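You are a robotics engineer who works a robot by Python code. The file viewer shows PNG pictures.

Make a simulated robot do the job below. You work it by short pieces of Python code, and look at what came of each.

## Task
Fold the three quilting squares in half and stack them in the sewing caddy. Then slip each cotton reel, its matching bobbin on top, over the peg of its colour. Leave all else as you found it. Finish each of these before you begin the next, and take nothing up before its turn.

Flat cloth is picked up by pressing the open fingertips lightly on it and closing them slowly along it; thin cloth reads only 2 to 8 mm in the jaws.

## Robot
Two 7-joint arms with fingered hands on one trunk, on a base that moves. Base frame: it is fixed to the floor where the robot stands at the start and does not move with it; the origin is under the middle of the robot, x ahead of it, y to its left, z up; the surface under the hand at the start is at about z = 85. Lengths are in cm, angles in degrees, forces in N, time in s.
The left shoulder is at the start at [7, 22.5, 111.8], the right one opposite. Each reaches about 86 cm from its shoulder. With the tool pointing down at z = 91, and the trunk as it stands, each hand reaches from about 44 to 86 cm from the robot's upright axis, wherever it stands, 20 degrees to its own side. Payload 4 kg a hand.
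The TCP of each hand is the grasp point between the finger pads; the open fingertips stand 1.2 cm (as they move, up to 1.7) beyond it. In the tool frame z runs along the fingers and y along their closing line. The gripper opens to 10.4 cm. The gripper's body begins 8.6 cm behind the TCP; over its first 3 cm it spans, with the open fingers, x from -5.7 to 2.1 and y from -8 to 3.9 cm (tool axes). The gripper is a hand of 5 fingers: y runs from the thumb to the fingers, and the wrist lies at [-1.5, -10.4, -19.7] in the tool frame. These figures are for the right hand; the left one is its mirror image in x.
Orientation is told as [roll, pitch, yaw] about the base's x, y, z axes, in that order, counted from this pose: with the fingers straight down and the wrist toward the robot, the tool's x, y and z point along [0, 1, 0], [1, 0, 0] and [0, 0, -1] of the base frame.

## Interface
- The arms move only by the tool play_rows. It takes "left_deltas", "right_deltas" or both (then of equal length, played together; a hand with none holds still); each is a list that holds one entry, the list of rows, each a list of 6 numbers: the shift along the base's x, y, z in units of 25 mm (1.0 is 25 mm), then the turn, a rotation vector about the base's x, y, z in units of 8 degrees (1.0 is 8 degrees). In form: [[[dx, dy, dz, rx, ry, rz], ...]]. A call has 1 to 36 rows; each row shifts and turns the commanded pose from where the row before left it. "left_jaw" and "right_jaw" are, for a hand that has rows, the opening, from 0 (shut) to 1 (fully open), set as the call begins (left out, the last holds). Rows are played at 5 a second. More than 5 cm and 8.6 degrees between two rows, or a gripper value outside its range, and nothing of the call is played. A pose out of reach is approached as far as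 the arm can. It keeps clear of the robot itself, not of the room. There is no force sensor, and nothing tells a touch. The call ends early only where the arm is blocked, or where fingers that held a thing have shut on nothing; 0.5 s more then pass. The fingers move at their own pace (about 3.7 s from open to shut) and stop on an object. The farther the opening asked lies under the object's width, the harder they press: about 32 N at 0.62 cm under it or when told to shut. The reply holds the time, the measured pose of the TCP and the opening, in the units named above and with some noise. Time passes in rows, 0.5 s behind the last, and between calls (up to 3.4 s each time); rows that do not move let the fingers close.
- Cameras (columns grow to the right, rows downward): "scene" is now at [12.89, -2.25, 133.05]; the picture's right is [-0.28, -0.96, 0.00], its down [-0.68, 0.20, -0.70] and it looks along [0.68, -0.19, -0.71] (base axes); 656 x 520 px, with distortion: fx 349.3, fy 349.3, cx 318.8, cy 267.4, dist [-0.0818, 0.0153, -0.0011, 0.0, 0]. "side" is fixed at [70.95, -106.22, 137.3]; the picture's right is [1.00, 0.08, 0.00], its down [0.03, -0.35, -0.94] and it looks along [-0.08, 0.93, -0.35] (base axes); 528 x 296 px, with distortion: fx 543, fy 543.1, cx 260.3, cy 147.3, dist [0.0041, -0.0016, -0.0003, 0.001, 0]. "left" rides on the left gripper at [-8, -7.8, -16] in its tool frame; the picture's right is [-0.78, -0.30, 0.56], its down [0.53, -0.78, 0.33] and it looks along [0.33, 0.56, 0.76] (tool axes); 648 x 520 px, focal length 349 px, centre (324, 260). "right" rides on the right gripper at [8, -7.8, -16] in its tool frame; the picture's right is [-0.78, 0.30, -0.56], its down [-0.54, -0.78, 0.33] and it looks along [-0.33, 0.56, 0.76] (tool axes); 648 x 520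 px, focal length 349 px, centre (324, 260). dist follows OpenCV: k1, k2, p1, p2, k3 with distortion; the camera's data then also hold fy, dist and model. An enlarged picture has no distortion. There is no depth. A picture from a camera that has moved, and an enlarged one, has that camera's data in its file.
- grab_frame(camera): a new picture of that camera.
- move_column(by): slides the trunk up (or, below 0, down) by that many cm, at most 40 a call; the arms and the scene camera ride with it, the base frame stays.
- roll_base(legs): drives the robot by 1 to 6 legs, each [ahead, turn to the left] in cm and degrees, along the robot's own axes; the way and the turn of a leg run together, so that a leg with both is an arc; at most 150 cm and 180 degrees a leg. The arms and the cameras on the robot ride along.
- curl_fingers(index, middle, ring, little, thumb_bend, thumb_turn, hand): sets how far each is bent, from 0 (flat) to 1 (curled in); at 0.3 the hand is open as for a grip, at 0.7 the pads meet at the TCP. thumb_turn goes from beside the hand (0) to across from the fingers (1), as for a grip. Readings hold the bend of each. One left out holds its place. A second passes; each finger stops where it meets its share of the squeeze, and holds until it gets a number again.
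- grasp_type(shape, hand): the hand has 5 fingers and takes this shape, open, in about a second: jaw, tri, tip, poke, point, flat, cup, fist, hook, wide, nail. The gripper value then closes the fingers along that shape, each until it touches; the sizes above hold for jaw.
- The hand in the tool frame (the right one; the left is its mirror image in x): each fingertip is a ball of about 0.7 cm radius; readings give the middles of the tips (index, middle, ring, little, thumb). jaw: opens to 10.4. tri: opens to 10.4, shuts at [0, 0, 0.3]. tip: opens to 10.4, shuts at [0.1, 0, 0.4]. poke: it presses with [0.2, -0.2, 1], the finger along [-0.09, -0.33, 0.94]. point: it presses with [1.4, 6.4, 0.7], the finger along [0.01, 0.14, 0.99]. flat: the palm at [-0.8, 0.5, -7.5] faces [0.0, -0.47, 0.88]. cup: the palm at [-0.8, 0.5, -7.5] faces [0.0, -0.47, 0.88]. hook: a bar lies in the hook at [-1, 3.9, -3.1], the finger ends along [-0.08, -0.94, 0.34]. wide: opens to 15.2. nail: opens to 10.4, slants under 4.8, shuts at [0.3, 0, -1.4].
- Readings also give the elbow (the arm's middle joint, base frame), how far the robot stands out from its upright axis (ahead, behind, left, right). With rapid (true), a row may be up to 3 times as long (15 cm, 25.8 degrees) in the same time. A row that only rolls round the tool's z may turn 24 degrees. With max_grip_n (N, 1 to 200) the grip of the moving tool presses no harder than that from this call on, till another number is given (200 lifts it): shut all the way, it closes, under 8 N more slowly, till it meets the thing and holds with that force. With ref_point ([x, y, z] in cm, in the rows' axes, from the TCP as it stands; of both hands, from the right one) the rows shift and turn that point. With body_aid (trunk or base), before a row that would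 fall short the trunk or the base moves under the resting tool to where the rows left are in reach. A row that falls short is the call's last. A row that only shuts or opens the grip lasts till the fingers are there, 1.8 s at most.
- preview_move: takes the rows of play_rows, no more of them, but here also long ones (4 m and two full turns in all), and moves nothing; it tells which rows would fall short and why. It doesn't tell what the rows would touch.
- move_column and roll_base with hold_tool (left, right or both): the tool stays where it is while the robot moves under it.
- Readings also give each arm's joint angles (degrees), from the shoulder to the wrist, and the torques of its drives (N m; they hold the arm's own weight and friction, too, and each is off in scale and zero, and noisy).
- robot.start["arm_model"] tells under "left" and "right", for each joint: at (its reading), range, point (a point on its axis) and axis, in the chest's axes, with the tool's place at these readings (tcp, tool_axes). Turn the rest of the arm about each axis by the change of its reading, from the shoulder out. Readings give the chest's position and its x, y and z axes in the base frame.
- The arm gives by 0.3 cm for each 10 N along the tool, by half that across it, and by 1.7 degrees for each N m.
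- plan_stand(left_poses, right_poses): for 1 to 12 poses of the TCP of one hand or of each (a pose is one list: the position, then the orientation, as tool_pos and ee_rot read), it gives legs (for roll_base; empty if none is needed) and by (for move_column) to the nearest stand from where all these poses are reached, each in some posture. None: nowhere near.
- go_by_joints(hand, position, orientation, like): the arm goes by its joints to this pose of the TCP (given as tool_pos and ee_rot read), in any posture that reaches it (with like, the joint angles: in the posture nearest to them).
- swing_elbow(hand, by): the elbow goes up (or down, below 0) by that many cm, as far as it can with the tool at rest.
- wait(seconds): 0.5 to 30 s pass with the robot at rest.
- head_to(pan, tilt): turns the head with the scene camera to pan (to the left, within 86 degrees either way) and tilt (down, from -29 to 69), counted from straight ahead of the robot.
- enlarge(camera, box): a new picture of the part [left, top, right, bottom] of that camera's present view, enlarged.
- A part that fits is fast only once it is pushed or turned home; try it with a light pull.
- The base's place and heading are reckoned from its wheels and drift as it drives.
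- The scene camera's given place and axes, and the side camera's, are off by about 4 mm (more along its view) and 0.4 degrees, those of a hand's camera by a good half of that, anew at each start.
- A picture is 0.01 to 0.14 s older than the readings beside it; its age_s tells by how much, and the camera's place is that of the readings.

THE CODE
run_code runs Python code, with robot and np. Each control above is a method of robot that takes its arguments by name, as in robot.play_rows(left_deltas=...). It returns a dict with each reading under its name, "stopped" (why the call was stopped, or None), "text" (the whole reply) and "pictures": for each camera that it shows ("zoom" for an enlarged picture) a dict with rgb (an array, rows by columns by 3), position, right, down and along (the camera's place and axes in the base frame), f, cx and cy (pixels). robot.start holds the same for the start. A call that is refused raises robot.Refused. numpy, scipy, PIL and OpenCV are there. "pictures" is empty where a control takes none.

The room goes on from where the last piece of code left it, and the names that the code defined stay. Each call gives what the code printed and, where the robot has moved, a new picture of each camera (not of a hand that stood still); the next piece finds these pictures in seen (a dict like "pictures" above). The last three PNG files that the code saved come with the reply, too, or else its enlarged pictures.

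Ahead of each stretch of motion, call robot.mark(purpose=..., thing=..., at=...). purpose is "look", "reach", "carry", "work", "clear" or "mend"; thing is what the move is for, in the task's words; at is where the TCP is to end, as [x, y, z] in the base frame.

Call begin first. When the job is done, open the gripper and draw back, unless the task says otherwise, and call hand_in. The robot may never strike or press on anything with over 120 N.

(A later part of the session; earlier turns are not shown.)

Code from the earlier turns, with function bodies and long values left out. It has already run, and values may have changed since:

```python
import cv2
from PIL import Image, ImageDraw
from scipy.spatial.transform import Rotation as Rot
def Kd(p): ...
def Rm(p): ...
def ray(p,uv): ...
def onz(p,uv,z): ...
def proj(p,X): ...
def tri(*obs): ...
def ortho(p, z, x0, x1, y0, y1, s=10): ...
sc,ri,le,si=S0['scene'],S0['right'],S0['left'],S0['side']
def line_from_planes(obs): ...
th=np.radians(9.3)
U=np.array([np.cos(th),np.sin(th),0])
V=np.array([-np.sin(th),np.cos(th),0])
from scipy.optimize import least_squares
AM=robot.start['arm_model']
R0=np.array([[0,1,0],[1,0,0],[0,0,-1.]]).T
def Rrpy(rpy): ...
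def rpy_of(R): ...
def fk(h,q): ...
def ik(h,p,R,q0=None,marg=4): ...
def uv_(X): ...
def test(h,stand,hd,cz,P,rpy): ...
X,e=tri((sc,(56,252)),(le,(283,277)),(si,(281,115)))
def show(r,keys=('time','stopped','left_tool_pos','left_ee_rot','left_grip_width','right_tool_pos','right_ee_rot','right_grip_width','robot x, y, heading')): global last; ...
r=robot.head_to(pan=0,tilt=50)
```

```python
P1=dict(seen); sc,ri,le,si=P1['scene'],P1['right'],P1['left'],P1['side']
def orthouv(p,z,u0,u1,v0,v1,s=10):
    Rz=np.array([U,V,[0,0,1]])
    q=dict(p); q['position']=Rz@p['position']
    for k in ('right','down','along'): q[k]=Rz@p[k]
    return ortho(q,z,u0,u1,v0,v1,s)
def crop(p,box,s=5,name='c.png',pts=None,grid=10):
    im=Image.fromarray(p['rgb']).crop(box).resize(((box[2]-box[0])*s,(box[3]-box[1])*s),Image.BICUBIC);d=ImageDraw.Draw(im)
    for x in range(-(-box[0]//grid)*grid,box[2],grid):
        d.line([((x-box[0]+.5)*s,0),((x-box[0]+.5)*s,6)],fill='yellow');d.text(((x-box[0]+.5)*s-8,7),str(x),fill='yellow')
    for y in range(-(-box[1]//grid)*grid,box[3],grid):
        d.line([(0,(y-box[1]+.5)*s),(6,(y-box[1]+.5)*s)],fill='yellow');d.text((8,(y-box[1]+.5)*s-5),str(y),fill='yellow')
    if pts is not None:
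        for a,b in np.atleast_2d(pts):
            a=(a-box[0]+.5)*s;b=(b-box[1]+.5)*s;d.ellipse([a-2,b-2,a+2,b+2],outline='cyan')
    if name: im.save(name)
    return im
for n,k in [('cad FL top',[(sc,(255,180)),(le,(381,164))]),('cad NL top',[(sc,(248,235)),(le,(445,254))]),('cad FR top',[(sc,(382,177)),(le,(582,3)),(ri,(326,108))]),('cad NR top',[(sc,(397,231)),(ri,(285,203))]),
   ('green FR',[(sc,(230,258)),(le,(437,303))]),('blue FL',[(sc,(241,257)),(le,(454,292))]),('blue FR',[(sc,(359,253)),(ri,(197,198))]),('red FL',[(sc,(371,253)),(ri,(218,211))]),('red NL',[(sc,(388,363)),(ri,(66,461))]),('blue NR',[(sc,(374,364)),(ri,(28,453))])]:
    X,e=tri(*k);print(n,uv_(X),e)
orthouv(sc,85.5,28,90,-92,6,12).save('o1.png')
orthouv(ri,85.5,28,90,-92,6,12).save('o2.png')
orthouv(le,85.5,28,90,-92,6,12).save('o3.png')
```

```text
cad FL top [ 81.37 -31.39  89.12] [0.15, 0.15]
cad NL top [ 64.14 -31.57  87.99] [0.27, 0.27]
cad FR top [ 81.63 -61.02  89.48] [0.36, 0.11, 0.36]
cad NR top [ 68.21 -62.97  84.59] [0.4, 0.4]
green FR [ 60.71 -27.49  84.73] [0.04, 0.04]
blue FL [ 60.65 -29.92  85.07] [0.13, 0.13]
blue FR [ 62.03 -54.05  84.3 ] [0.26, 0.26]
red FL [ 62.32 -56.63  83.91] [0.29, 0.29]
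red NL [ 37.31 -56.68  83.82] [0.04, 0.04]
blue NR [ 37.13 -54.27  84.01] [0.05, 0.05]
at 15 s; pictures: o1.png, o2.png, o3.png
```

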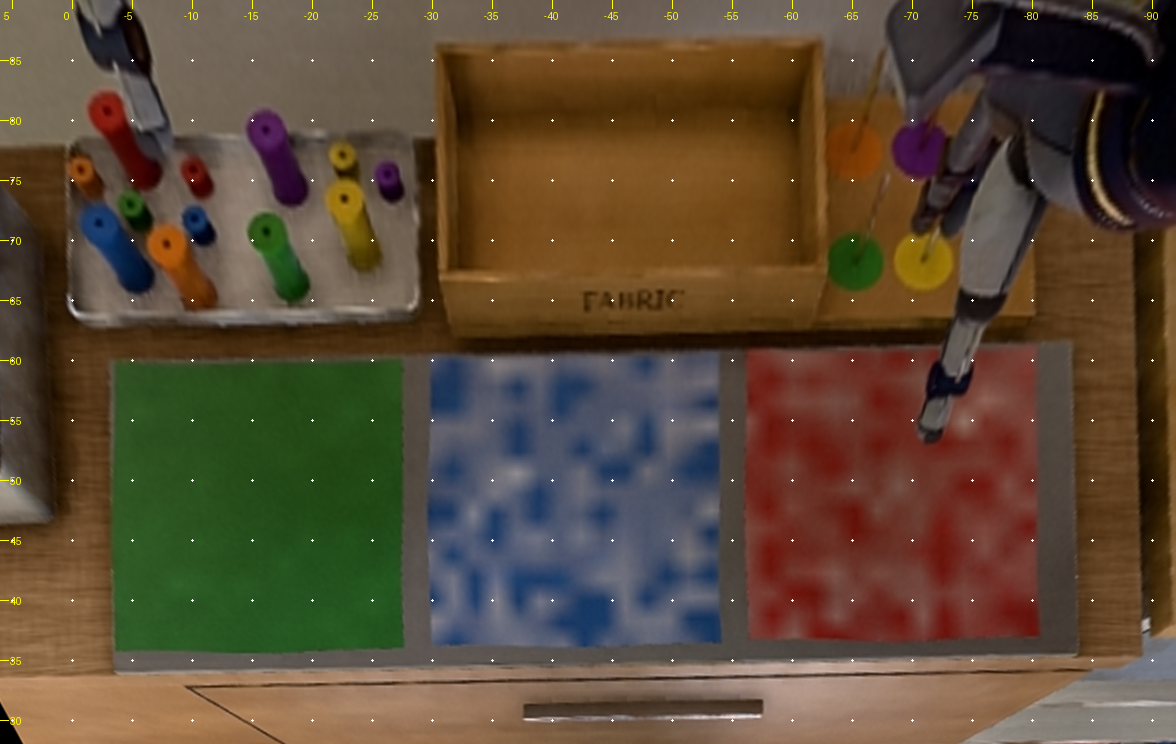

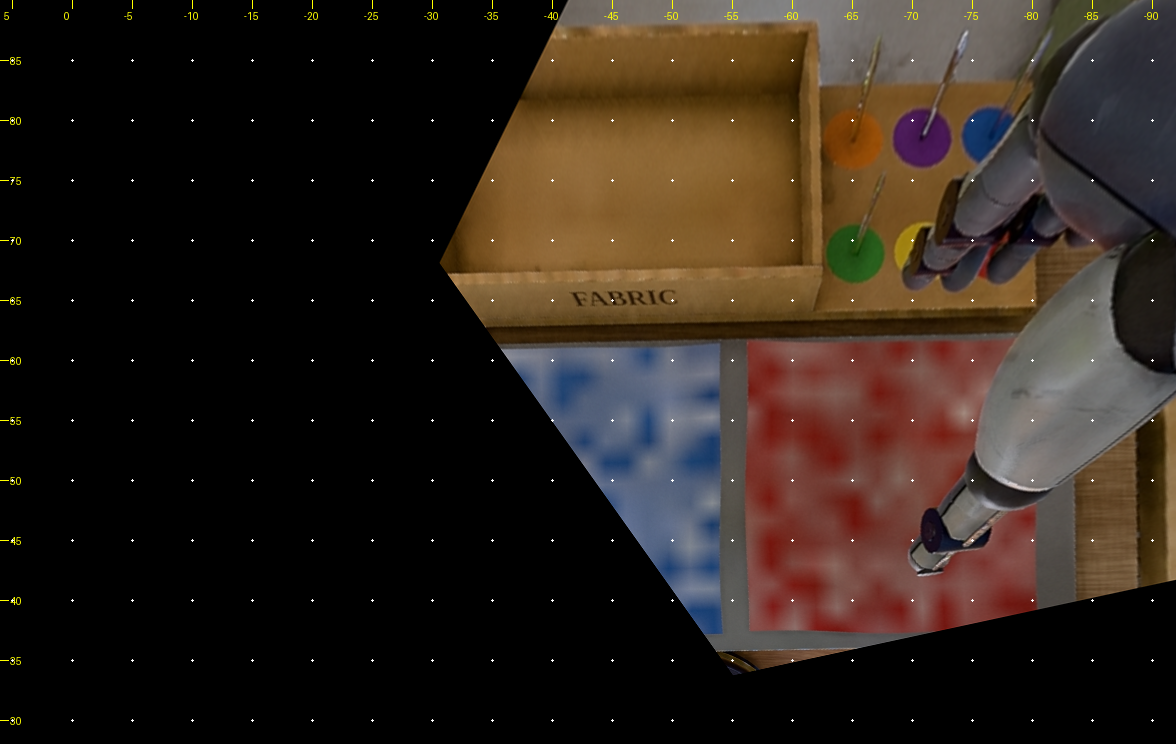

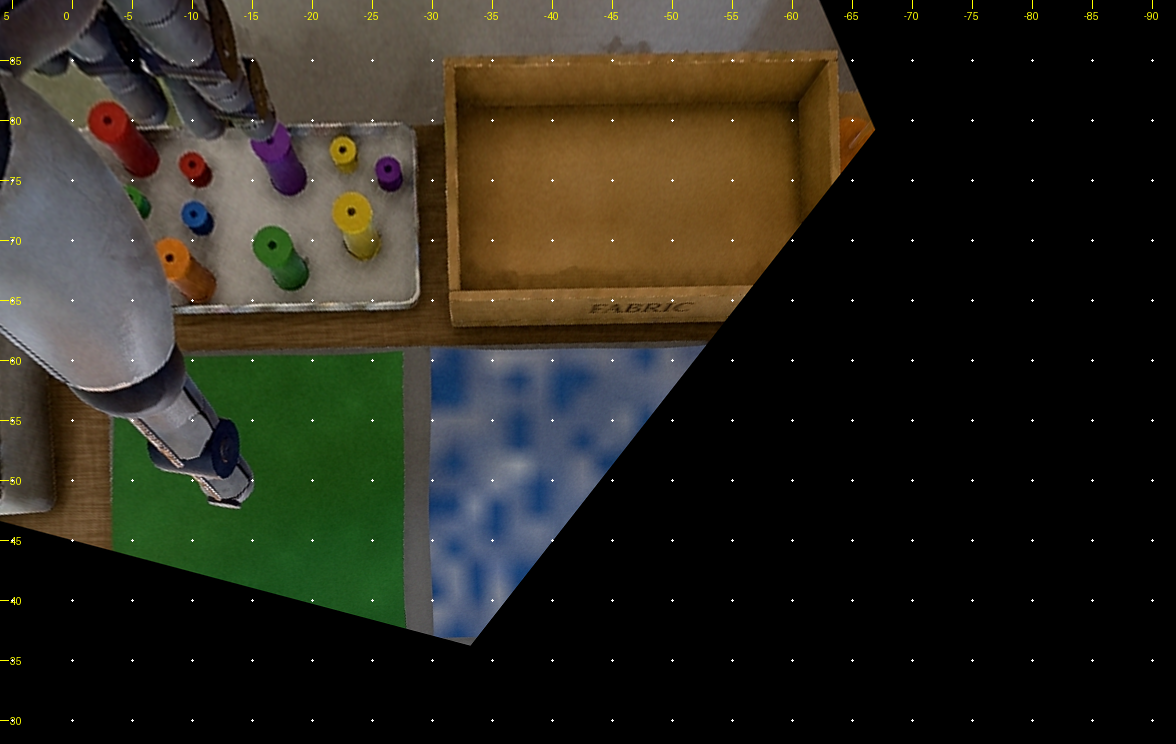

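```python
def setframe(deg):
    global th,U,V,RW,THD
    THD=deg;th=np.radians(deg);U=np.array([np.cos(th),np.sin(th),0]);V=np.array([-np.sin(th),np.cos(th),0]);RW=np.array([U,V,[0,0,1.]]).T
setframe(10.4)
def W(u,v,z): return RW@np.array([u,v,z],float)
def RWo(roll=0,pitch=0,yaw=0): return RW@Rrpy([roll,pitch,yaw])
def pose(u,v,z,roll=0,pitch=0,yaw=0): return (W(u,v,z),RWo(roll,pitch,yaw))
def meas(r,h): return np.array(r[h+'_tool_pos'],float),Rrpy(r[h+'_ee_rot'])
def wp(P): return np.r_[uv_(P[0]),rpy_of(RW.T@P[1])]
CMD={h:meas(last,h) for h in ('left','right')}
def dense(P0,wps,blend=3.0):
    # polyline in (pos, rotvec rel. to start) with rounded corners
    k=np.degrees(1)/1.9
    pts=[np.r_[P0[0],0,0,0]]+[np.r_[p,k*Rot.from_matrix(R@P0[1].T).as_rotvec()] for p,R in wps]
    out=[pts[0]]
    for i in range(1,len(pts)-1):
        a,b,c=pts[i-1],pts[i],pts[i+1];la,lc=np.linalg.norm(b-a),np.linalg.norm(c-b)
        if la<1e-6 or lc<1e-6: continue
        s=b+(a-b)/la*min(blend,la/2);e=b+(c-b)/lc*min(blend,lc/2)
        out+=[(1-t)**2*s+2*t*(1-t)*b+t*t*e for t in np.linspace(0,1,12)]
    out.append(pts[-1]);out=np.array(out)
    d=np.diff(out,axis=0);s=np.r_[0,np.cumsum(np.maximum(np.linalg.norm(d[:,:3],axis=1),np.linalg.norm(d[:,3:],axis=1))+1e-9)]
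    return out,s,k
def prof(n,ri=2,ro=3):
    w=np.array([min(1,(i+1)/(ri+1),(n-i)/(ro+1)) for i in range(n)]);return np.r_[0,np.cumsum(w)]/w.sum()
def plan(paths,speed=3.5,n=None,blend=3.0,ri=2,ro=3,hold=0,pre=0):
    D={h:dense(CMD[h],w,blend) for h,w in paths.items()};L=max(d[1][-1] for d in D.values())
    if n is None:
        n=1
        while np.diff(prof(n,ri,ro)).max()*L>speed: n+=1
    f=prof(n,ri,ro);rows={};ends={};traj={}
    for h,(o,s,k) in D.items():
        Q=np.stack([np.interp(f*s[-1],s,o[:,j]) for j in range(6)],1)
        Rs=[Rot.from_rotvec(q[3:]/k).as_matrix()@CMD[h][1] for q in Q]
        rw=[list(np.r_[(Q[i+1,:3]-Q[i,:3])/2.5,np.degrees(Rot.from_matrix(Rs[i+1]@Rs[i].T).as_rotvec())/8]) for i in range(n)]
        rows[h]=[[0.]*6]*pre+[[float(x) for x in r] for r in rw]+[[0.]*6]*hold;ends[h]=(Q[-1,:3],Rs[-1]);traj[h]=list(zip(Q[:,:3],Rs))
    return rows,ends,traj
def paths_(L,R):
    p={}
    if L is not None: p['left']=L if isinstance(L,list) else [L]
    if R is not None: p['right']=R if isinstance(R,list) else [R]
    return p
def prev(L=None,R=None,**kw):
    rows,ends,_=plan(paths_(L,R),**kw)
    r=robot.preview_move(**{h+'_deltas':[v] for h,v in rows.items()});print(len(list(rows.values())[0]),'rows:',r['text']);return r
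def rep(r,hs=('left','right')):
    print('t',r['time'],'stopped',r['stopped'])
    for h in hs:
        m=meas(r,h);print(' ',h,'at',wp(m),'err',uv_(m[0]-CMD[h][0]),'w',r[h+'_grip_width'],'q',np.round(r[h+'_joint angles']))
def move(L=None,R=None,lj=None,rj=None,grip=None,**kw):
    global last
    rows,ends,_=plan(paths_(L,R),**kw);a={h+'_deltas':[v] for h,v in rows.items()}
    if lj is not None:a['left_jaw']=float(lj)
    if rj is not None:a['right_jaw']=float(rj)
    if grip is not None:a['max_grip_n']=grip
    r=robot.play_rows(**a);last=r;CMD.update(ends);rep(r,list(rows))
    if r['stopped']: print(r['text'])
    return r
def tips(r,h):
    p,R=meas(r,h);return np.array([uv_(p+R@np.array(t)) for t in r[h+'_fingertips']])
def mark(purpose,thing,P=None):
    if P is None: robot.mark(purpose=purpose,thing=thing)
    else: robot.mark(purpose=purpose,thing=thing,at=[round(float(x),1) for x in P[0]])
for n,p,px in [('blue FL',le,(454,292)),('blue FR',ri,(197,198)),('blue NR',ri,(28,453)),('red FL',ri,(218,211)),('red NL',ri,(66,461)),('green FR',le,(437,303))]: print(n,uv_(onz(p,px,85.5)))
print(wp(CMD['left']),wp(CMD['right']))
for hw,yw in [(9,0),(9,8),(9,12),(9,16),(10,8),(10,12)]:
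    print(hw,yw,end=' ');prev(pose(48.2,-43+hw,90,0,0,-yw),pose(48.2,-43-hw,90,0,0,yw))
```

```text
blue FL [ 59.95 -31.23  85.5 ]
blue FR [ 60.42 -55.07  85.5 ]
blue NR [ 36.23 -54.96  85.5 ]
red FL [ 60.41 -57.51  85.5 ]
red NL [ 36.37 -57.28  85.5 ]
green FR [ 59.89 -28.79  85.5 ]
[ 51.95 -26.85 112.04   0.3    0.    -2.5 ] [ 46.61 -64.09 102.44   0.     0.    -2.4 ]
9 0 10 rows: every row is in reach
left fingertips at the last pose, as now bent (base frame): [[59.3, -24.3, 89.7], [59.1, -22.6, 89.6], [58.9, -20.9, 90.0], [58.3, -19.5, 91.9], [47.7, -25.8, 89.8]]
right fingertips at the last pose, as now bent (base frame): [[62.4, -40.8, 89.7], [62.8, -42.5, 89.6], [63.1, -44.1, 90.0], [63.2, -45.6, 91.9], [51.0, -43.5, 89.8]]
9 8 10 rows: every row is in reach
left fingertips at the last pose, as now bent (base frame): [[59.3, -25.1, 89.7], [59.4, -23.4, 89.6], [59.4, -21.7, 90.0], [59.0, -20.2, 91.9], [47.6, -25.0, 89.8]]
right fingertips at the last pose, as now bent (base frame): [[62.1, -40.0, 89.7], [62.7, -41.6, 89.6], [63.3, -43.2, 90.0], [63.6, -44.7, 91.9], [51.2, -44.3, 89.8]]
9 12 10 rows: every row is in reach
left fingertips at the last pose, as now bent (base frame): [[59.3, -25.5, 89.7], [59.4, -23.8, 89.6], [59.6, -22.1, 90.0], [59.3, -20.6, 91.9], [47.6, -24.6, 89.8]]
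right fingertips at the last pose, as now bent (base frame): [[61.9, -39.7, 89.7], [62.7, -41.2, 89.6], [63.3, -42.8, 90.0], [63.7, -44.3, 91.9], [51.3, -44.7, 89.8]]
9 16 10 rows: every row is in reach
left fingertips at the last pose, as now bent (base frame): [[59.2, -25.9, 89.7], [59.5, -24.2, 89.6], [59.8, -22.5, 90.0], [59.6, -21.0, 91.9], [47.6, -24.2, 89.8]]
right fingertips at the last pose, as now bent (base frame): [[61.7, -39.3, 89.7], [62.6, -40.8, 89.6], [63.3, -42.3, 90.0], [63.8, -43.8, 91.9], [51.5, -45.1, 89.8]]
10 8 10 rows: every row is in reach
left fingertips at the last pose, as now bent (base frame): [[59.2, -24.1, 89.7], [59.2, -22.4, 89.6], [59.2, -20.7, 90.0], [58.9, -19.2, 91.9], [47.5, -24.0, 89.8]]
right fingertips at the last pose, as now bent (base frame): [[62.3, -41.0, 89.7], [62.9, -42.6, 89.6], [63.4, -44.2, 90.0], [63.7, -45.7, 91.9], [51.4, -45.3, 89.8]]
10 12 10 rows: every row is in reach
left fingertips at the last pose, as now bent (base frame): [[59.1, -24.5, 89.7], [59.3, -22.8, 89.6], [59.4, -21.1, 90.0], [59.2, -19.6, 91.9], [47.4, -23.6, 89.8]]
right fingertips at the last pose, as now bent (base frame): [[62.1, -40.7, 89.7], [62.8, -42.2, 89.6], [63.5, -43.8, 90.0], [63.9, -45.2, 91.9], [51.5, -45.7, 89.8]]
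at 15 s; pictures: scene, side
```

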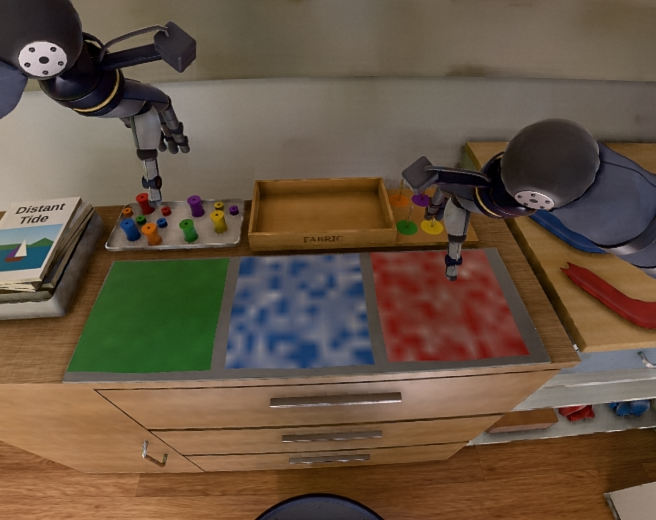

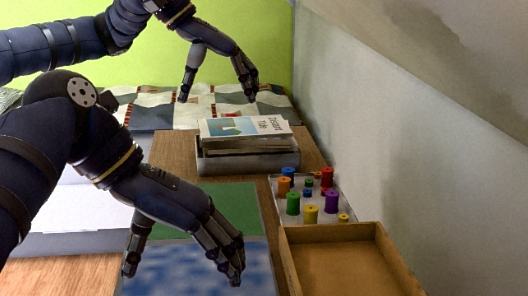

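```python
zs=[]
for h,box in (('left',[120,5,220,85]),('right',[380,135,480,215])):
    z=robot.enlarge(camera='scene',box=box)['pictures']['zoom']
    c=P1[h];im=Image.fromarray(z['rgb']);d=ImageDraw.Draw(im)
    Rc=Rm(c).T
    cs=np.array([c['position']+Rc@np.array([a,b,e]) for e in (0,-2.3) for a,b in ((-2.1,-2.1),(2.1,-2.1),(2.1,2.1),(-2.1,2.1))])
    q=proj(z,cs)
    for i in range(4):
        for a,b in ((i,(i+1)%4),(4+i,4+(i+1)%4),(i,i+4)): d.line([tuple(q[a]),tuple(q[b])],fill='cyan')
    im.save(f'o_{h}.png')
    p,R=meas(last,h);print((cs-p)@R)
```

```text
[[ -7.58  -5.44 -17.94]
 [-10.85  -6.69 -15.61]
 [ -8.61  -9.95 -14.21]
 [ -5.34  -8.71 -16.54]
 [ -8.35  -6.72 -19.69]
 [-11.61  -7.96 -17.36]
 [ -9.37 -11.23 -15.96]
 [ -6.11  -9.98 -18.29]]
[[ 10.79  -6.83 -15.42]
 [  7.53  -5.58 -17.76]
 [  5.29  -8.85 -16.36]
 [  8.55 -10.09 -14.02]
 [ 11.56  -8.1  -17.17]
 [  8.3   -6.86 -19.51]
 [  6.06 -10.13 -18.11]
 [  9.32 -11.37 -15.77]]
at 15 s; pictures: o_left.png, o_right.png
```

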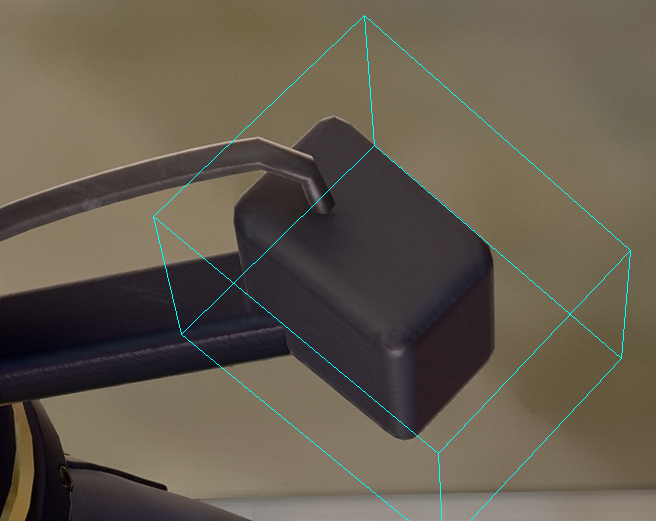

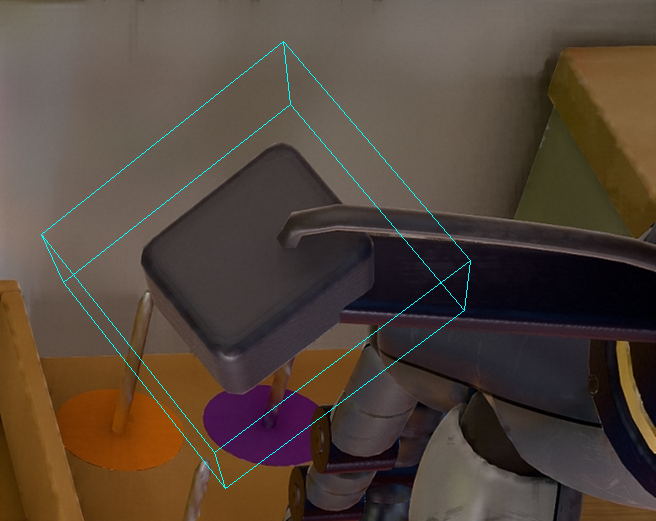

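```python
HW=9.2;YW=14
def PL(u,v,z,hw=None,pitch=0): return pose(u,v+(hw or HW),z,0,pitch,-YW)
def PR(u,v,z,hw=None,pitch=0): return pose(u,v-(hw or HW),z,0,pitch,YW)
mark('reach','blue quilting square',PR(48.2,-43.1,87))
for h in ('left','right'):
    r=robot.grasp_type(shape='tri',hand=h);print(r[h+'_fingertips'],r[h+'_bend'])
r=move([PL(48,-43.1,96),PL(48,-43.1,90)],[PR(48.2,-43.1,96),PR(48.2,-43.1,90)],lj=0.48,rj=0.48,n=11)
for h in ('left','right'): print(r[h+'_fingertips'],r[h+'_bend'],r[h+'_joint torques']);print(tips(r,h))
```

```text
[[-0.9, 5.86, 0.29], [0.92, 5.9, 0.34], [2.45, -0.71, -5.23], [3.69, -0.93, -5.4], [0.0, -5.95, 0.15]] [0.31, 0.3, 0.93, 0.91, 0.3, 0.97]
[[0.92, 5.84, 0.33], [-0.9, 5.93, 0.42], [-2.52, -0.69, -5.27], [-3.65, -0.88, -5.54], [-0.03, -5.9, 0.15]] [0.31, 0.3, 0.93, 0.92, 0.3, 0.97]
t 19.4 stopped None
  left at [ 48.01 -33.89  89.97   0.1    0.2  -13.8 ] err [ 0.01  0.01 -0.03] w 4.89 q [ 66.  47. -79. 125.  40. -78.  67.]
  right at [ 48.23 -52.33  89.95  -0.1    0.    13.8 ] err [ 0.03 -0.03 -0.05] w 4.86 q [ 59.  35. -71. 119.  36. -84.  60.]
[[-0.92, 3.18, 0.4], [0.9, 3.16, 0.41], [2.44, -0.74, -5.48], [3.7, -0.9, -6.21], [0.07, -3.31, 0.29]] [0.51, 0.51, 0.95, 0.96, 0.52, 1.0] [13.65, 1.89, 6.63, 1.42, -0.71, 0.24, 0.09]
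[[ 50.88 -35.54  89.56]
 [ 51.29 -33.77  89.55]
 [ 47.89 -31.36  95.46]
 [ 48.04 -30.1   96.19]
 [ 44.81 -33.04  89.69]]
[[0.89, 3.2, 0.42], [-0.8, 3.19, 0.38], [-2.52, -0.66, -5.5], [-3.61, -0.79, -6.29], [-0.03, -3.24, 0.23]] [0.51, 0.51, 0.95, 0.96, 0.52, 1.0] [9.5, 1.52, 7.67, 3.62, -0.48, 0.64, -0.06]
[[ 51.12 -50.7   89.53]
 [ 51.52 -52.34  89.57]
 [ 48.18 -54.92  95.45]
 [ 48.32 -56.01  96.25]
 [ 45.09 -53.13  89.72]]
at 19 s; pictures: scene, right, left, side
```

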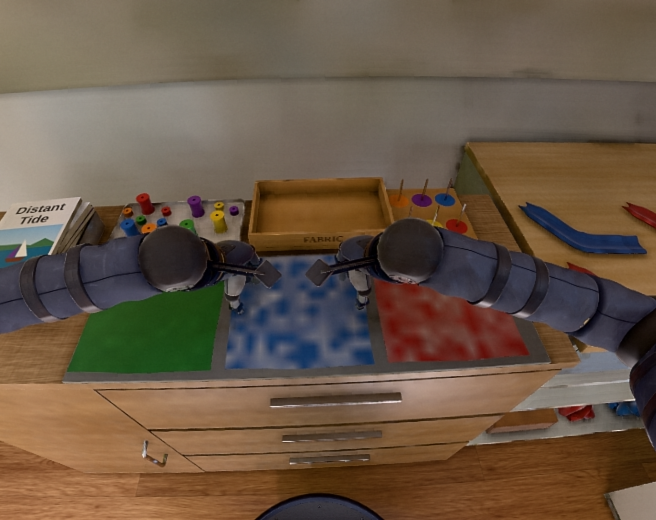

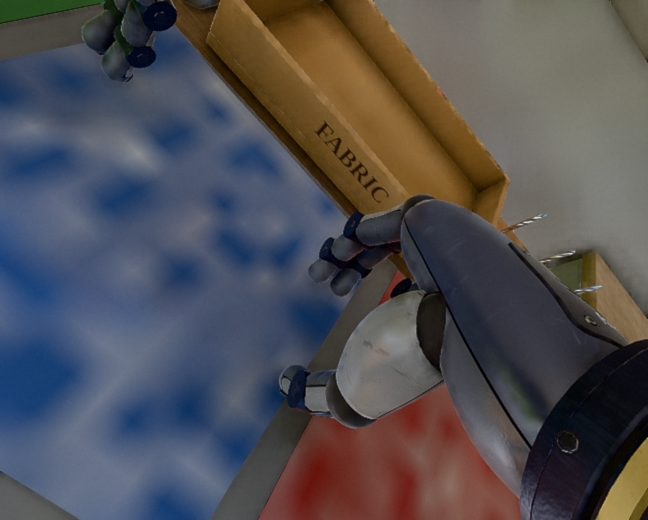

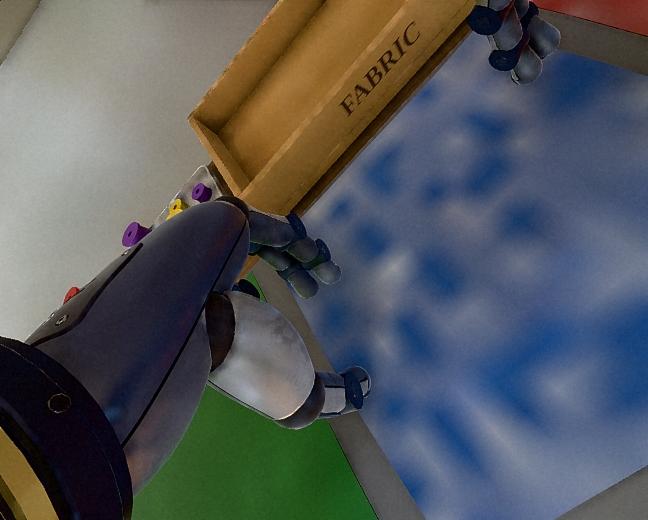

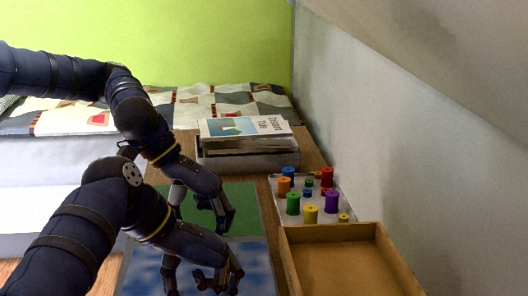

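```python
P2=dict(seen)
def rect(p,z,u0,u1,v0,v1,s=10):
    us=np.arange(u1,u0,-1/s);vs=np.arange(v1,v0,-1/s);A,B=np.meshgrid(us,vs,indexing='ij')
    X=np.stack([A.ravel(),B.ravel(),np.full(A.size,z)],1)@RW.T;q=proj(p,X).astype('f4')
    ok=((q[:,0]>1)&(q[:,0]<p['rgb'].shape[1]-2)&(q[:,1]>1)&(q[:,1]<p['rgb'].shape[0]-2)).reshape(A.shape)
    return cv2.remap(p['rgb'],q[:,0].reshape(A.shape),q[:,1].reshape(A.shape),cv2.INTER_LINEAR).astype(float),ok
def sweep(a,b,box,zs):
    out=[]
    for z in zs:
        A,oa=rect(a,z,*box);B,ob=rect(b,z,*box);m=oa&ob
        fa=np.log(A[...,0]+5)-np.log(A[...,2]+5);fb=np.log(B[...,0]+5)-np.log(B[...,2]+5)
        out.append(np.corrcoef(fa[m],fb[m])[0,1])
    i=int(np.argmax(out));return round(zs[i],2),round(out[i],3),m.mean()
zs=np.arange(84,87,0.05)
print('R now/L now',sweep(P2['right'],P2['left'],(40,58,-47,-39),zs))
print('R now/R before',sweep(P2['right'],P1['right'],(40,58,-52,-42),zs))
print('L now/L before',sweep(P2['left'],P1['left'],(40,58,-44,-35),zs))
print('R now/L before',sweep(P2['right'],P1['left'],(40,58,-47,-37),zs))
print('L now/R before',sweep(P2['left'],P1['right'],(40,58,-50,-40),zs))
orthouv(P2['right'],85.5,30,66,-62,-24,20).save('o1.png');orthouv(P2['left'],85.5,30,66,-62,-24,20).save('o2.png')
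ims=[]
for h in ('left','right'):
    p,R=meas(last,h);X=[p+R@np.array(t) for t in last[h+'_fingertips']]
    box=(270,230,400,430) if h=='left' else (260,230,390,430)
    ims.append(np.array(crop(P2[h],box,4,None,proj(P2[h],X))))
Image.fromarray(np.hstack(ims)).save('o3.png')
```

```text
R now/L now (np.float64(85.85), np.float64(0.995), np.float64(0.9706944444444444))
R now/R before (np.float64(85.35), np.float64(0.901), np.float64(0.6705))
L now/L before (np.float64(85.2), np.float64(0.904), np.float64(0.8261728395061728))
R now/L before (np.float64(85.5), np.float64(0.975), np.float64(0.6529444444444444))
L now/R before (np.float64(85.6), np.float64(0.983), np.float64(0.5032777777777778))
at 19 s; pictures: o1.png, o2.png, o3.png
```

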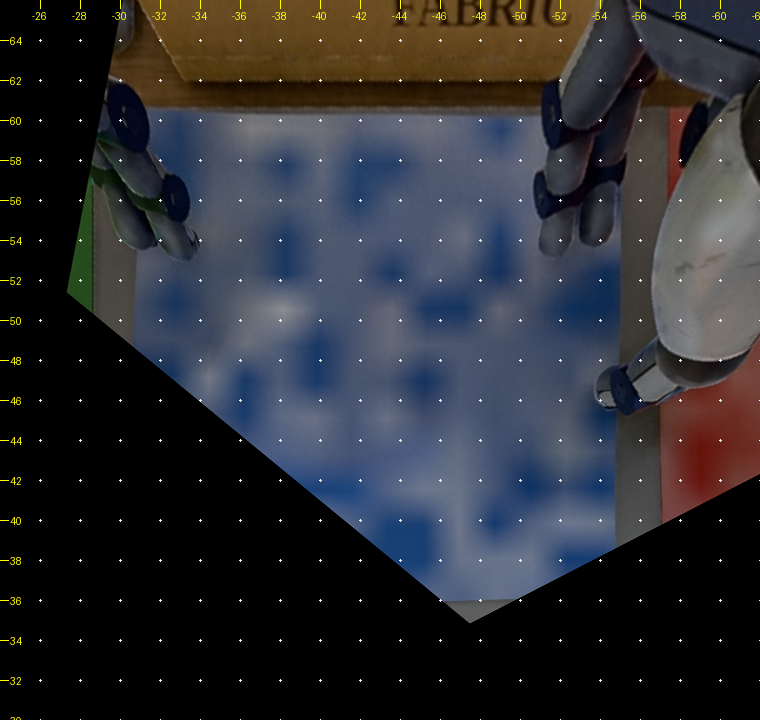

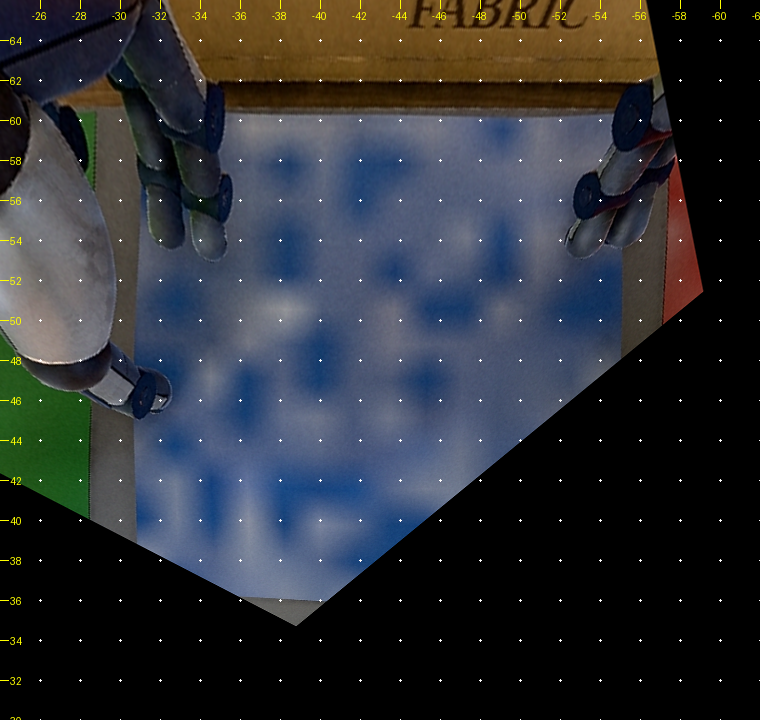

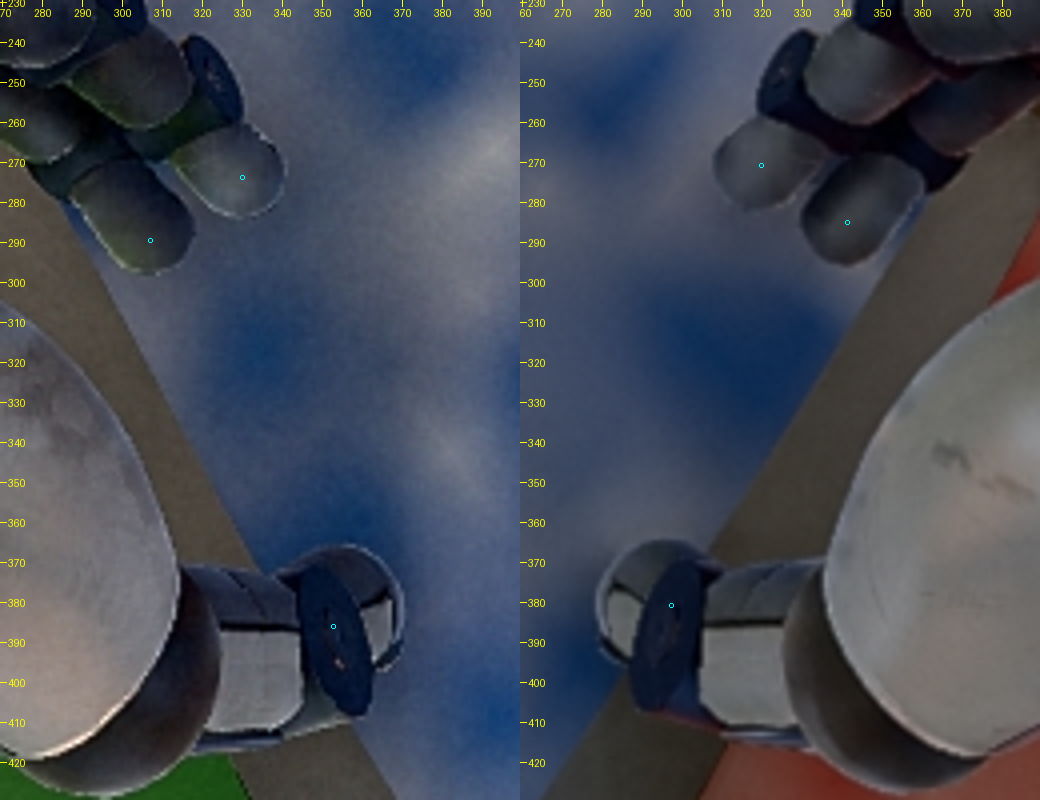

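```python
tq0={h:np.array(last[h+'_joint torques']) for h in ('left','right')}
r=move(PL(48.2,-42.9,86.45),PR(48.2,-42.9,86.45),n=6,ri=1,ro=4)
for h in ('left','right'): print(r[h+'_fingertips'],r[h+'_bend'],np.array(r[h+'_joint torques'])-tq0[h])
```

```text
t 20.7 stopped None
  left at [ 48.15 -33.79  86.93   0.    -0.3  -13.9 ] err [-0.05 -0.09  0.48] w 4.91 q [ 63.  47. -82. 123.  35. -74.  68.]
  right at [ 48.21 -52.18  87.    -0.1   -0.4   13.7 ] err [ 0.01 -0.08  0.55] w 4.91 q [ 57.  35. -74. 117.  32. -80.  61.]
[[-0.92, 3.18, 0.4], [0.9, 3.16, 0.41], [2.44, -0.74, -5.48], [3.7, -0.9, -6.21], [0.07, -3.31, 0.29]] [0.51, 0.51, 0.95, 0.96, 0.52, 1.0] [-4.38  0.27 -3.05 -0.92  0.68 -0.44 -0.12]
[[0.81, 3.2, 0.39], [-0.89, 3.14, 0.47], [-2.52, -0.66, -5.5], [-3.61, -0.79, -6.29], [-0.03, -3.24, 0.23]] [0.51, 0.51, 0.95, 0.96, 0.51, 1.0] [-2.46 -0.06 -3.51 -1.14  0.63 -0.52 -0.18]
at 21 s; pictures: scene, right, left, side
```

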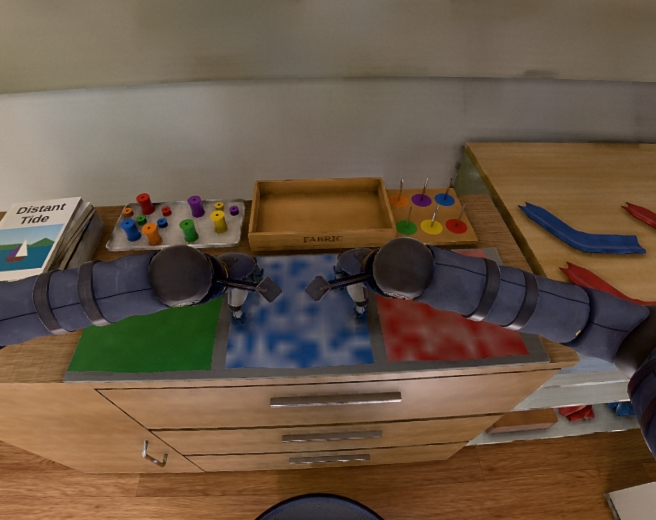

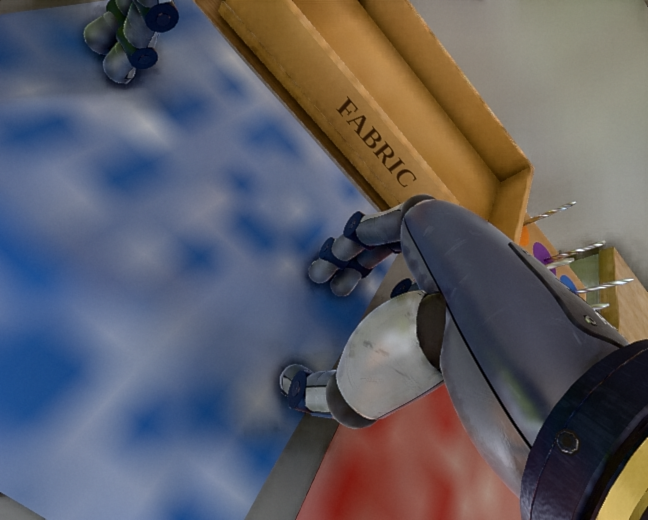

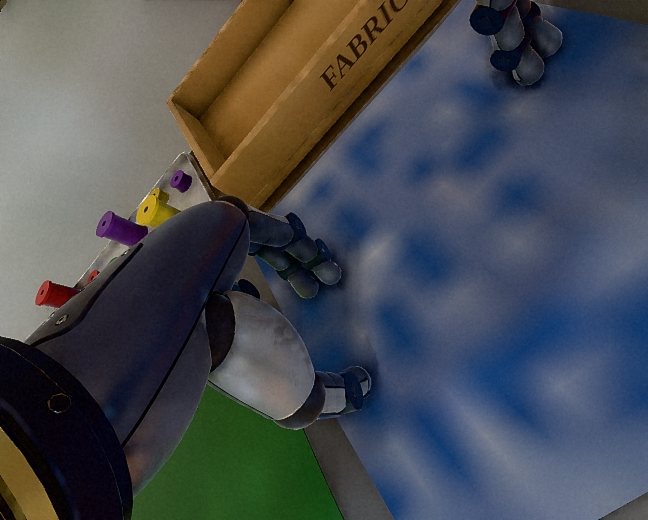

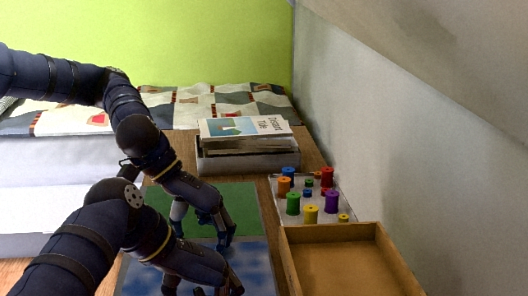

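```python
mark('work','blue quilting square',PR(48.2,-42.9,86.8))
r=move(PL(48.2,-42.9,86.78),PR(48.2,-42.9,86.82),n=1,hold=10,lj=0,rj=0,grip=15)
for h in ('left','right'): print(r[h+'_fingertips'],r[h+'_bend'],np.array(r[h+'_joint torques'])-tq0[h])
```

```text
t 23.4 stopped None
  left at [ 48.05 -33.78  87.06   0.1    0.2  -13.9 ] err [-0.15 -0.08  0.28] w 0.03 q [ 64.  47. -81. 123.  36. -74.  67.]
  right at [ 48.17 -52.16  86.92  -0.1    0.    13.8 ] err [-0.03 -0.06  0.1 ] w 1.92 q [ 57.  35. -74. 117.  32. -80.  61.]
[[-0.86, 0.51, 0.41], [0.87, 1.48, 0.41], [2.44, -0.74, -5.48], [3.7, -0.9, -6.21], [0.09, -1.05, 0.36]] [0.69, 0.64, 0.95, 0.96, 0.7, 1.0] [-1.71 -0.06 -1.35 -1.01  0.06 -0.35 -0.1 ]
[[0.84, 2.18, 0.27], [-0.9, -0.19, 0.1], [-2.51, -0.71, -5.65], [-3.52, -0.8, -6.38], [0.11, -1.27, -0.02]] [0.59, 0.73, 0.96, 0.97, 0.62, 1.0] [-1.26  0.31 -1.09 -0.25  0.22 -0.42 -0.09]
at 23 s; pictures: scene, right, left, side
```

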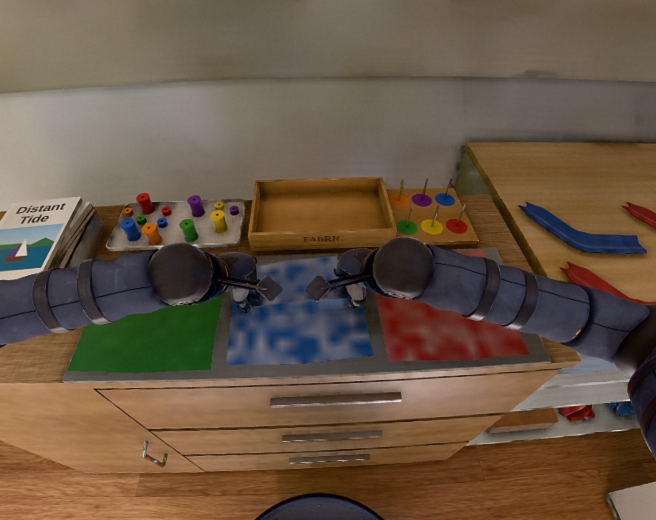

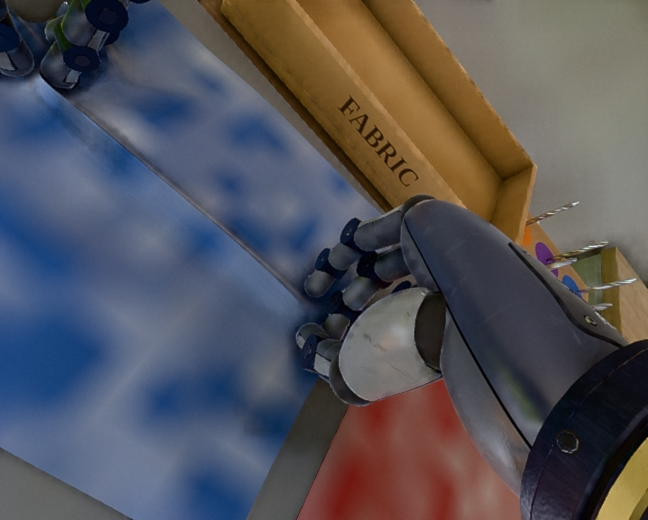

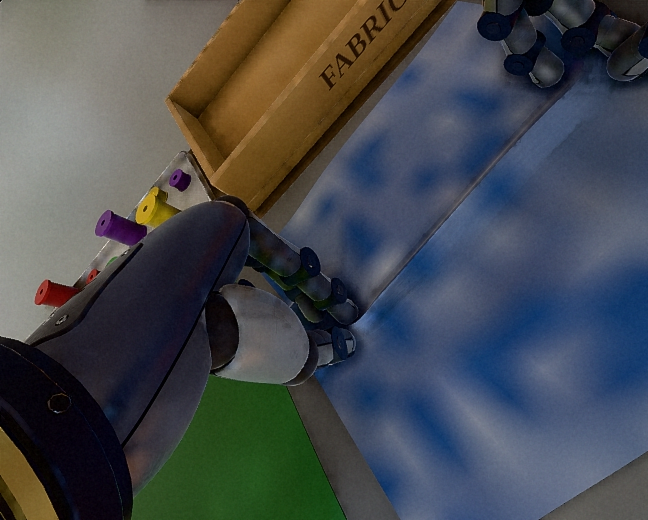

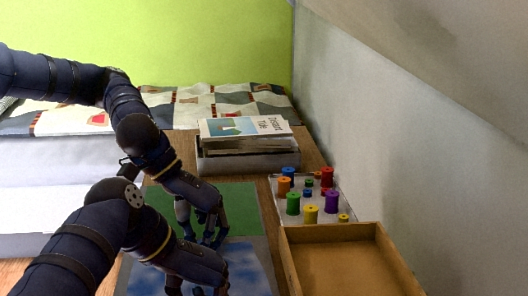

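```python
P3=dict(seen)
r=robot.enlarge(camera='right',box=[270,260,400,390])
r=robot.enlarge(camera='left',box=[270,270,400,390])
r=robot.enlarge(camera='left',box=[500,0,648,120])
```

```text
at 24 s; pictures: 031_zoom.png, 032_zoom.png, 033_zoom.png
```

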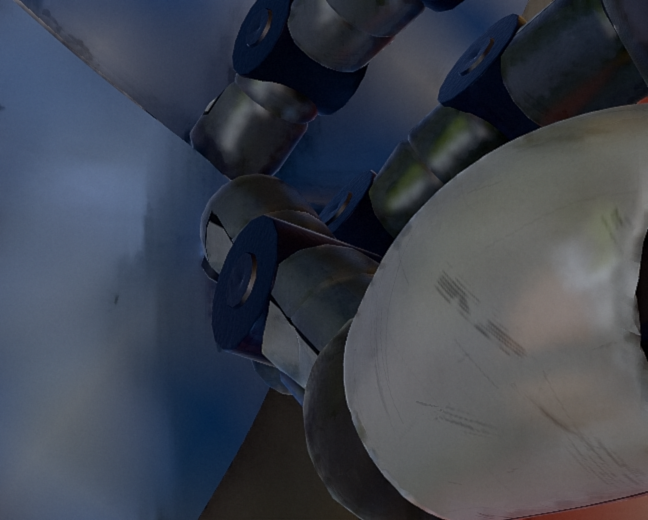

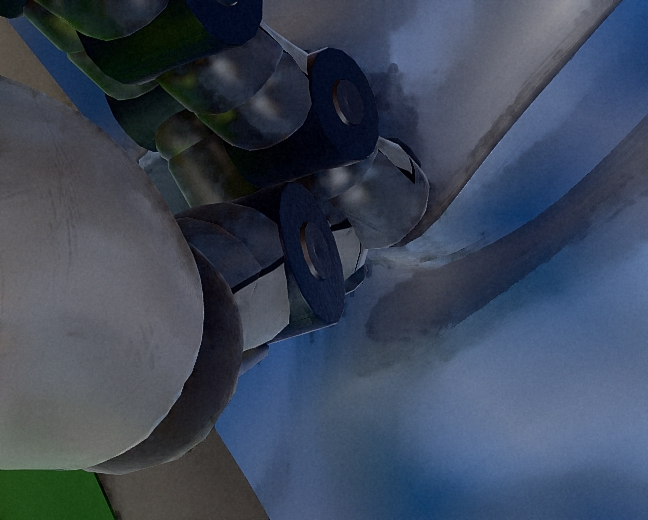

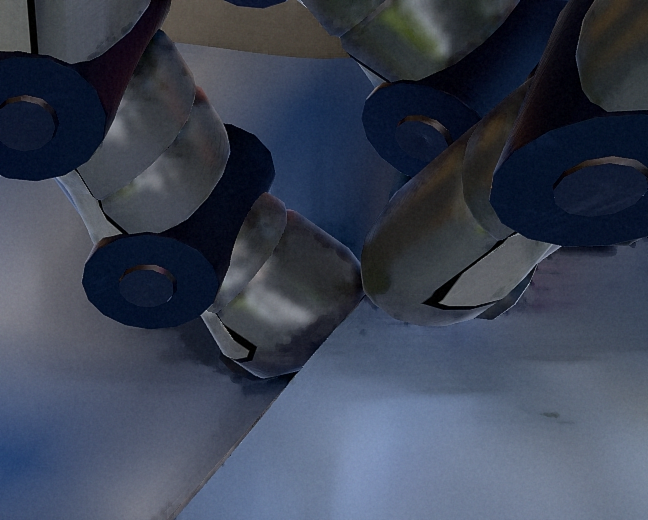

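```python
mark('work','blue quilting square',PR(48.2,-42.9,100))
r=move(PL(48.2,-42.9,90),PR(48.2,-42.9,90),n=5,ri=3,ro=1)
for h in ('left','right'): print(r[h+'_fingertips'],r[h+'_bend'])
```

```text
t 25.5 stopped None
  left at [ 48.15 -33.69  90.01   0.1    0.2  -13.8 ] err [-0.05  0.01  0.01] w 0.0 q [ 66.  48. -79. 125.  40. -78.  66.]
  right at [ 48.22 -52.1   90.01  -0.1   -0.1   13.8 ] err [ 0.02 -0.    0.01] w 0.7 q [ 60.  34. -71. 119.  36. -84.  60.]
[[-0.84, 0.08, 0.39], [0.8, 1.09, 0.25], [2.51, -0.37, -6.62], [3.69, -0.48, -6.96], [0.07, 0.06, 0.1]] [0.71, 0.68, 1.0, 1.0, 0.7, 1.0]
[[0.77, 1.44, 0.3], [-1.09, -0.91, -0.14], [-2.52, -0.45, -6.63], [-3.76, -0.61, -7.12], [0.26, 0.24, -0.21]] [0.66, 0.75, 1.0, 1.0, 0.74, 1.0]
at 26 s; pictures: scene, right, left, side
```

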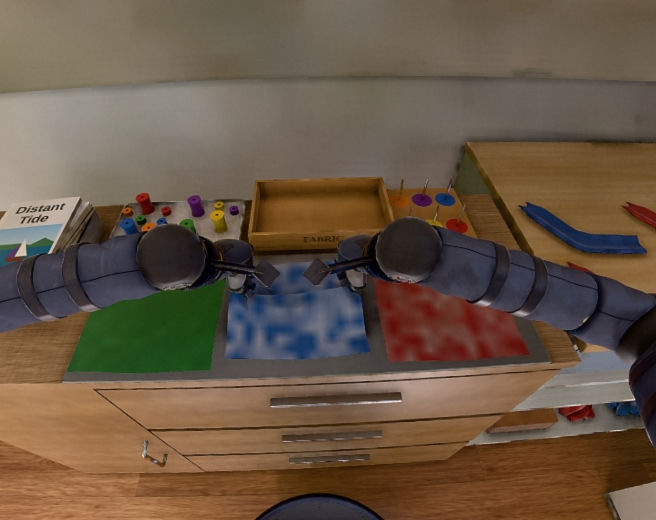

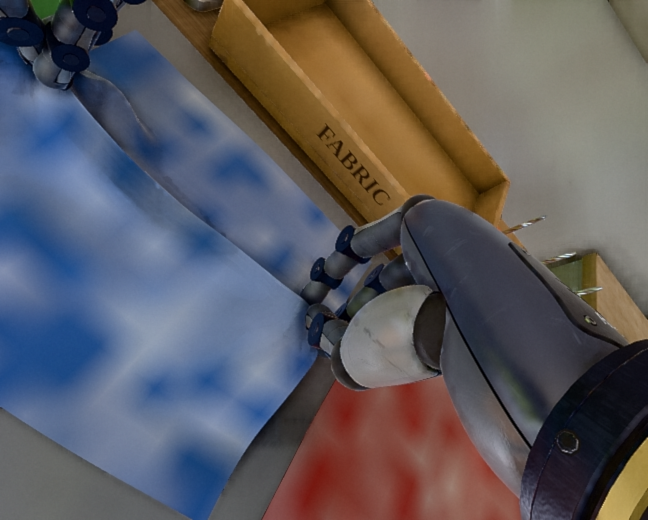

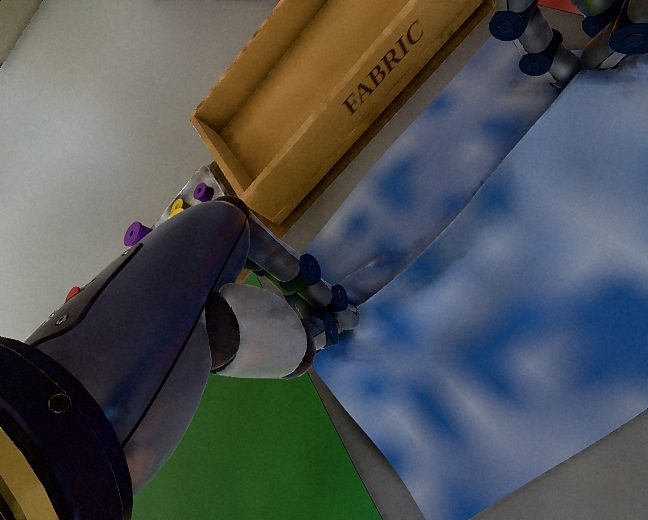

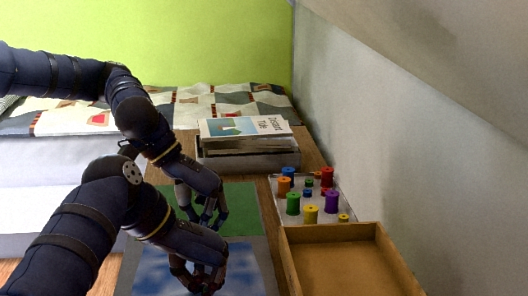

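```python
r=move(PL(48.2,-42.9,99.5),PR(48.2,-42.9,99.5),speed=1.5)
for h in ('left','right'): print(r[h+'_fingertips'],r[h+'_bend'])
z=robot.enlarge(camera='side',box=[110,170,290,296])
z=robot.enlarge(camera='scene',box=[190,220,410,390])
```

```text
t 31.1 stopped None
  left at [ 48.17 -33.72  99.53   0.1    0.2  -13.8 ] err [-0.03 -0.02  0.03] w 0.0 q [ 77.  47. -72. 126.  54. -86.  64.]
  right at [ 48.2  -52.13  99.49  -0.1   -0.1   13.8 ] err [ 0.   -0.03 -0.01] w 0.7 q [ 70.  33. -64. 121.  48. -93.  59.]
[[-0.84, 0.08, 0.39], [0.8, 1.09, 0.25], [2.51, -0.37, -6.62], [3.69, -0.48, -6.96], [0.07, 0.06, 0.1]] [0.71, 0.68, 1.0, 1.0, 0.7, 1.0]
[[0.93, 1.39, 0.23], [-1.09, -0.91, -0.14], [-2.52, -0.45, -6.63], [-3.76, -0.61, -7.12], [0.2, 0.24, -0.29]] [0.66, 0.75, 1.0, 1.0, 0.74, 1.0]
at 31 s; pictures: scene, right, left, side, 037_zoom.png, 038_zoom.png
```

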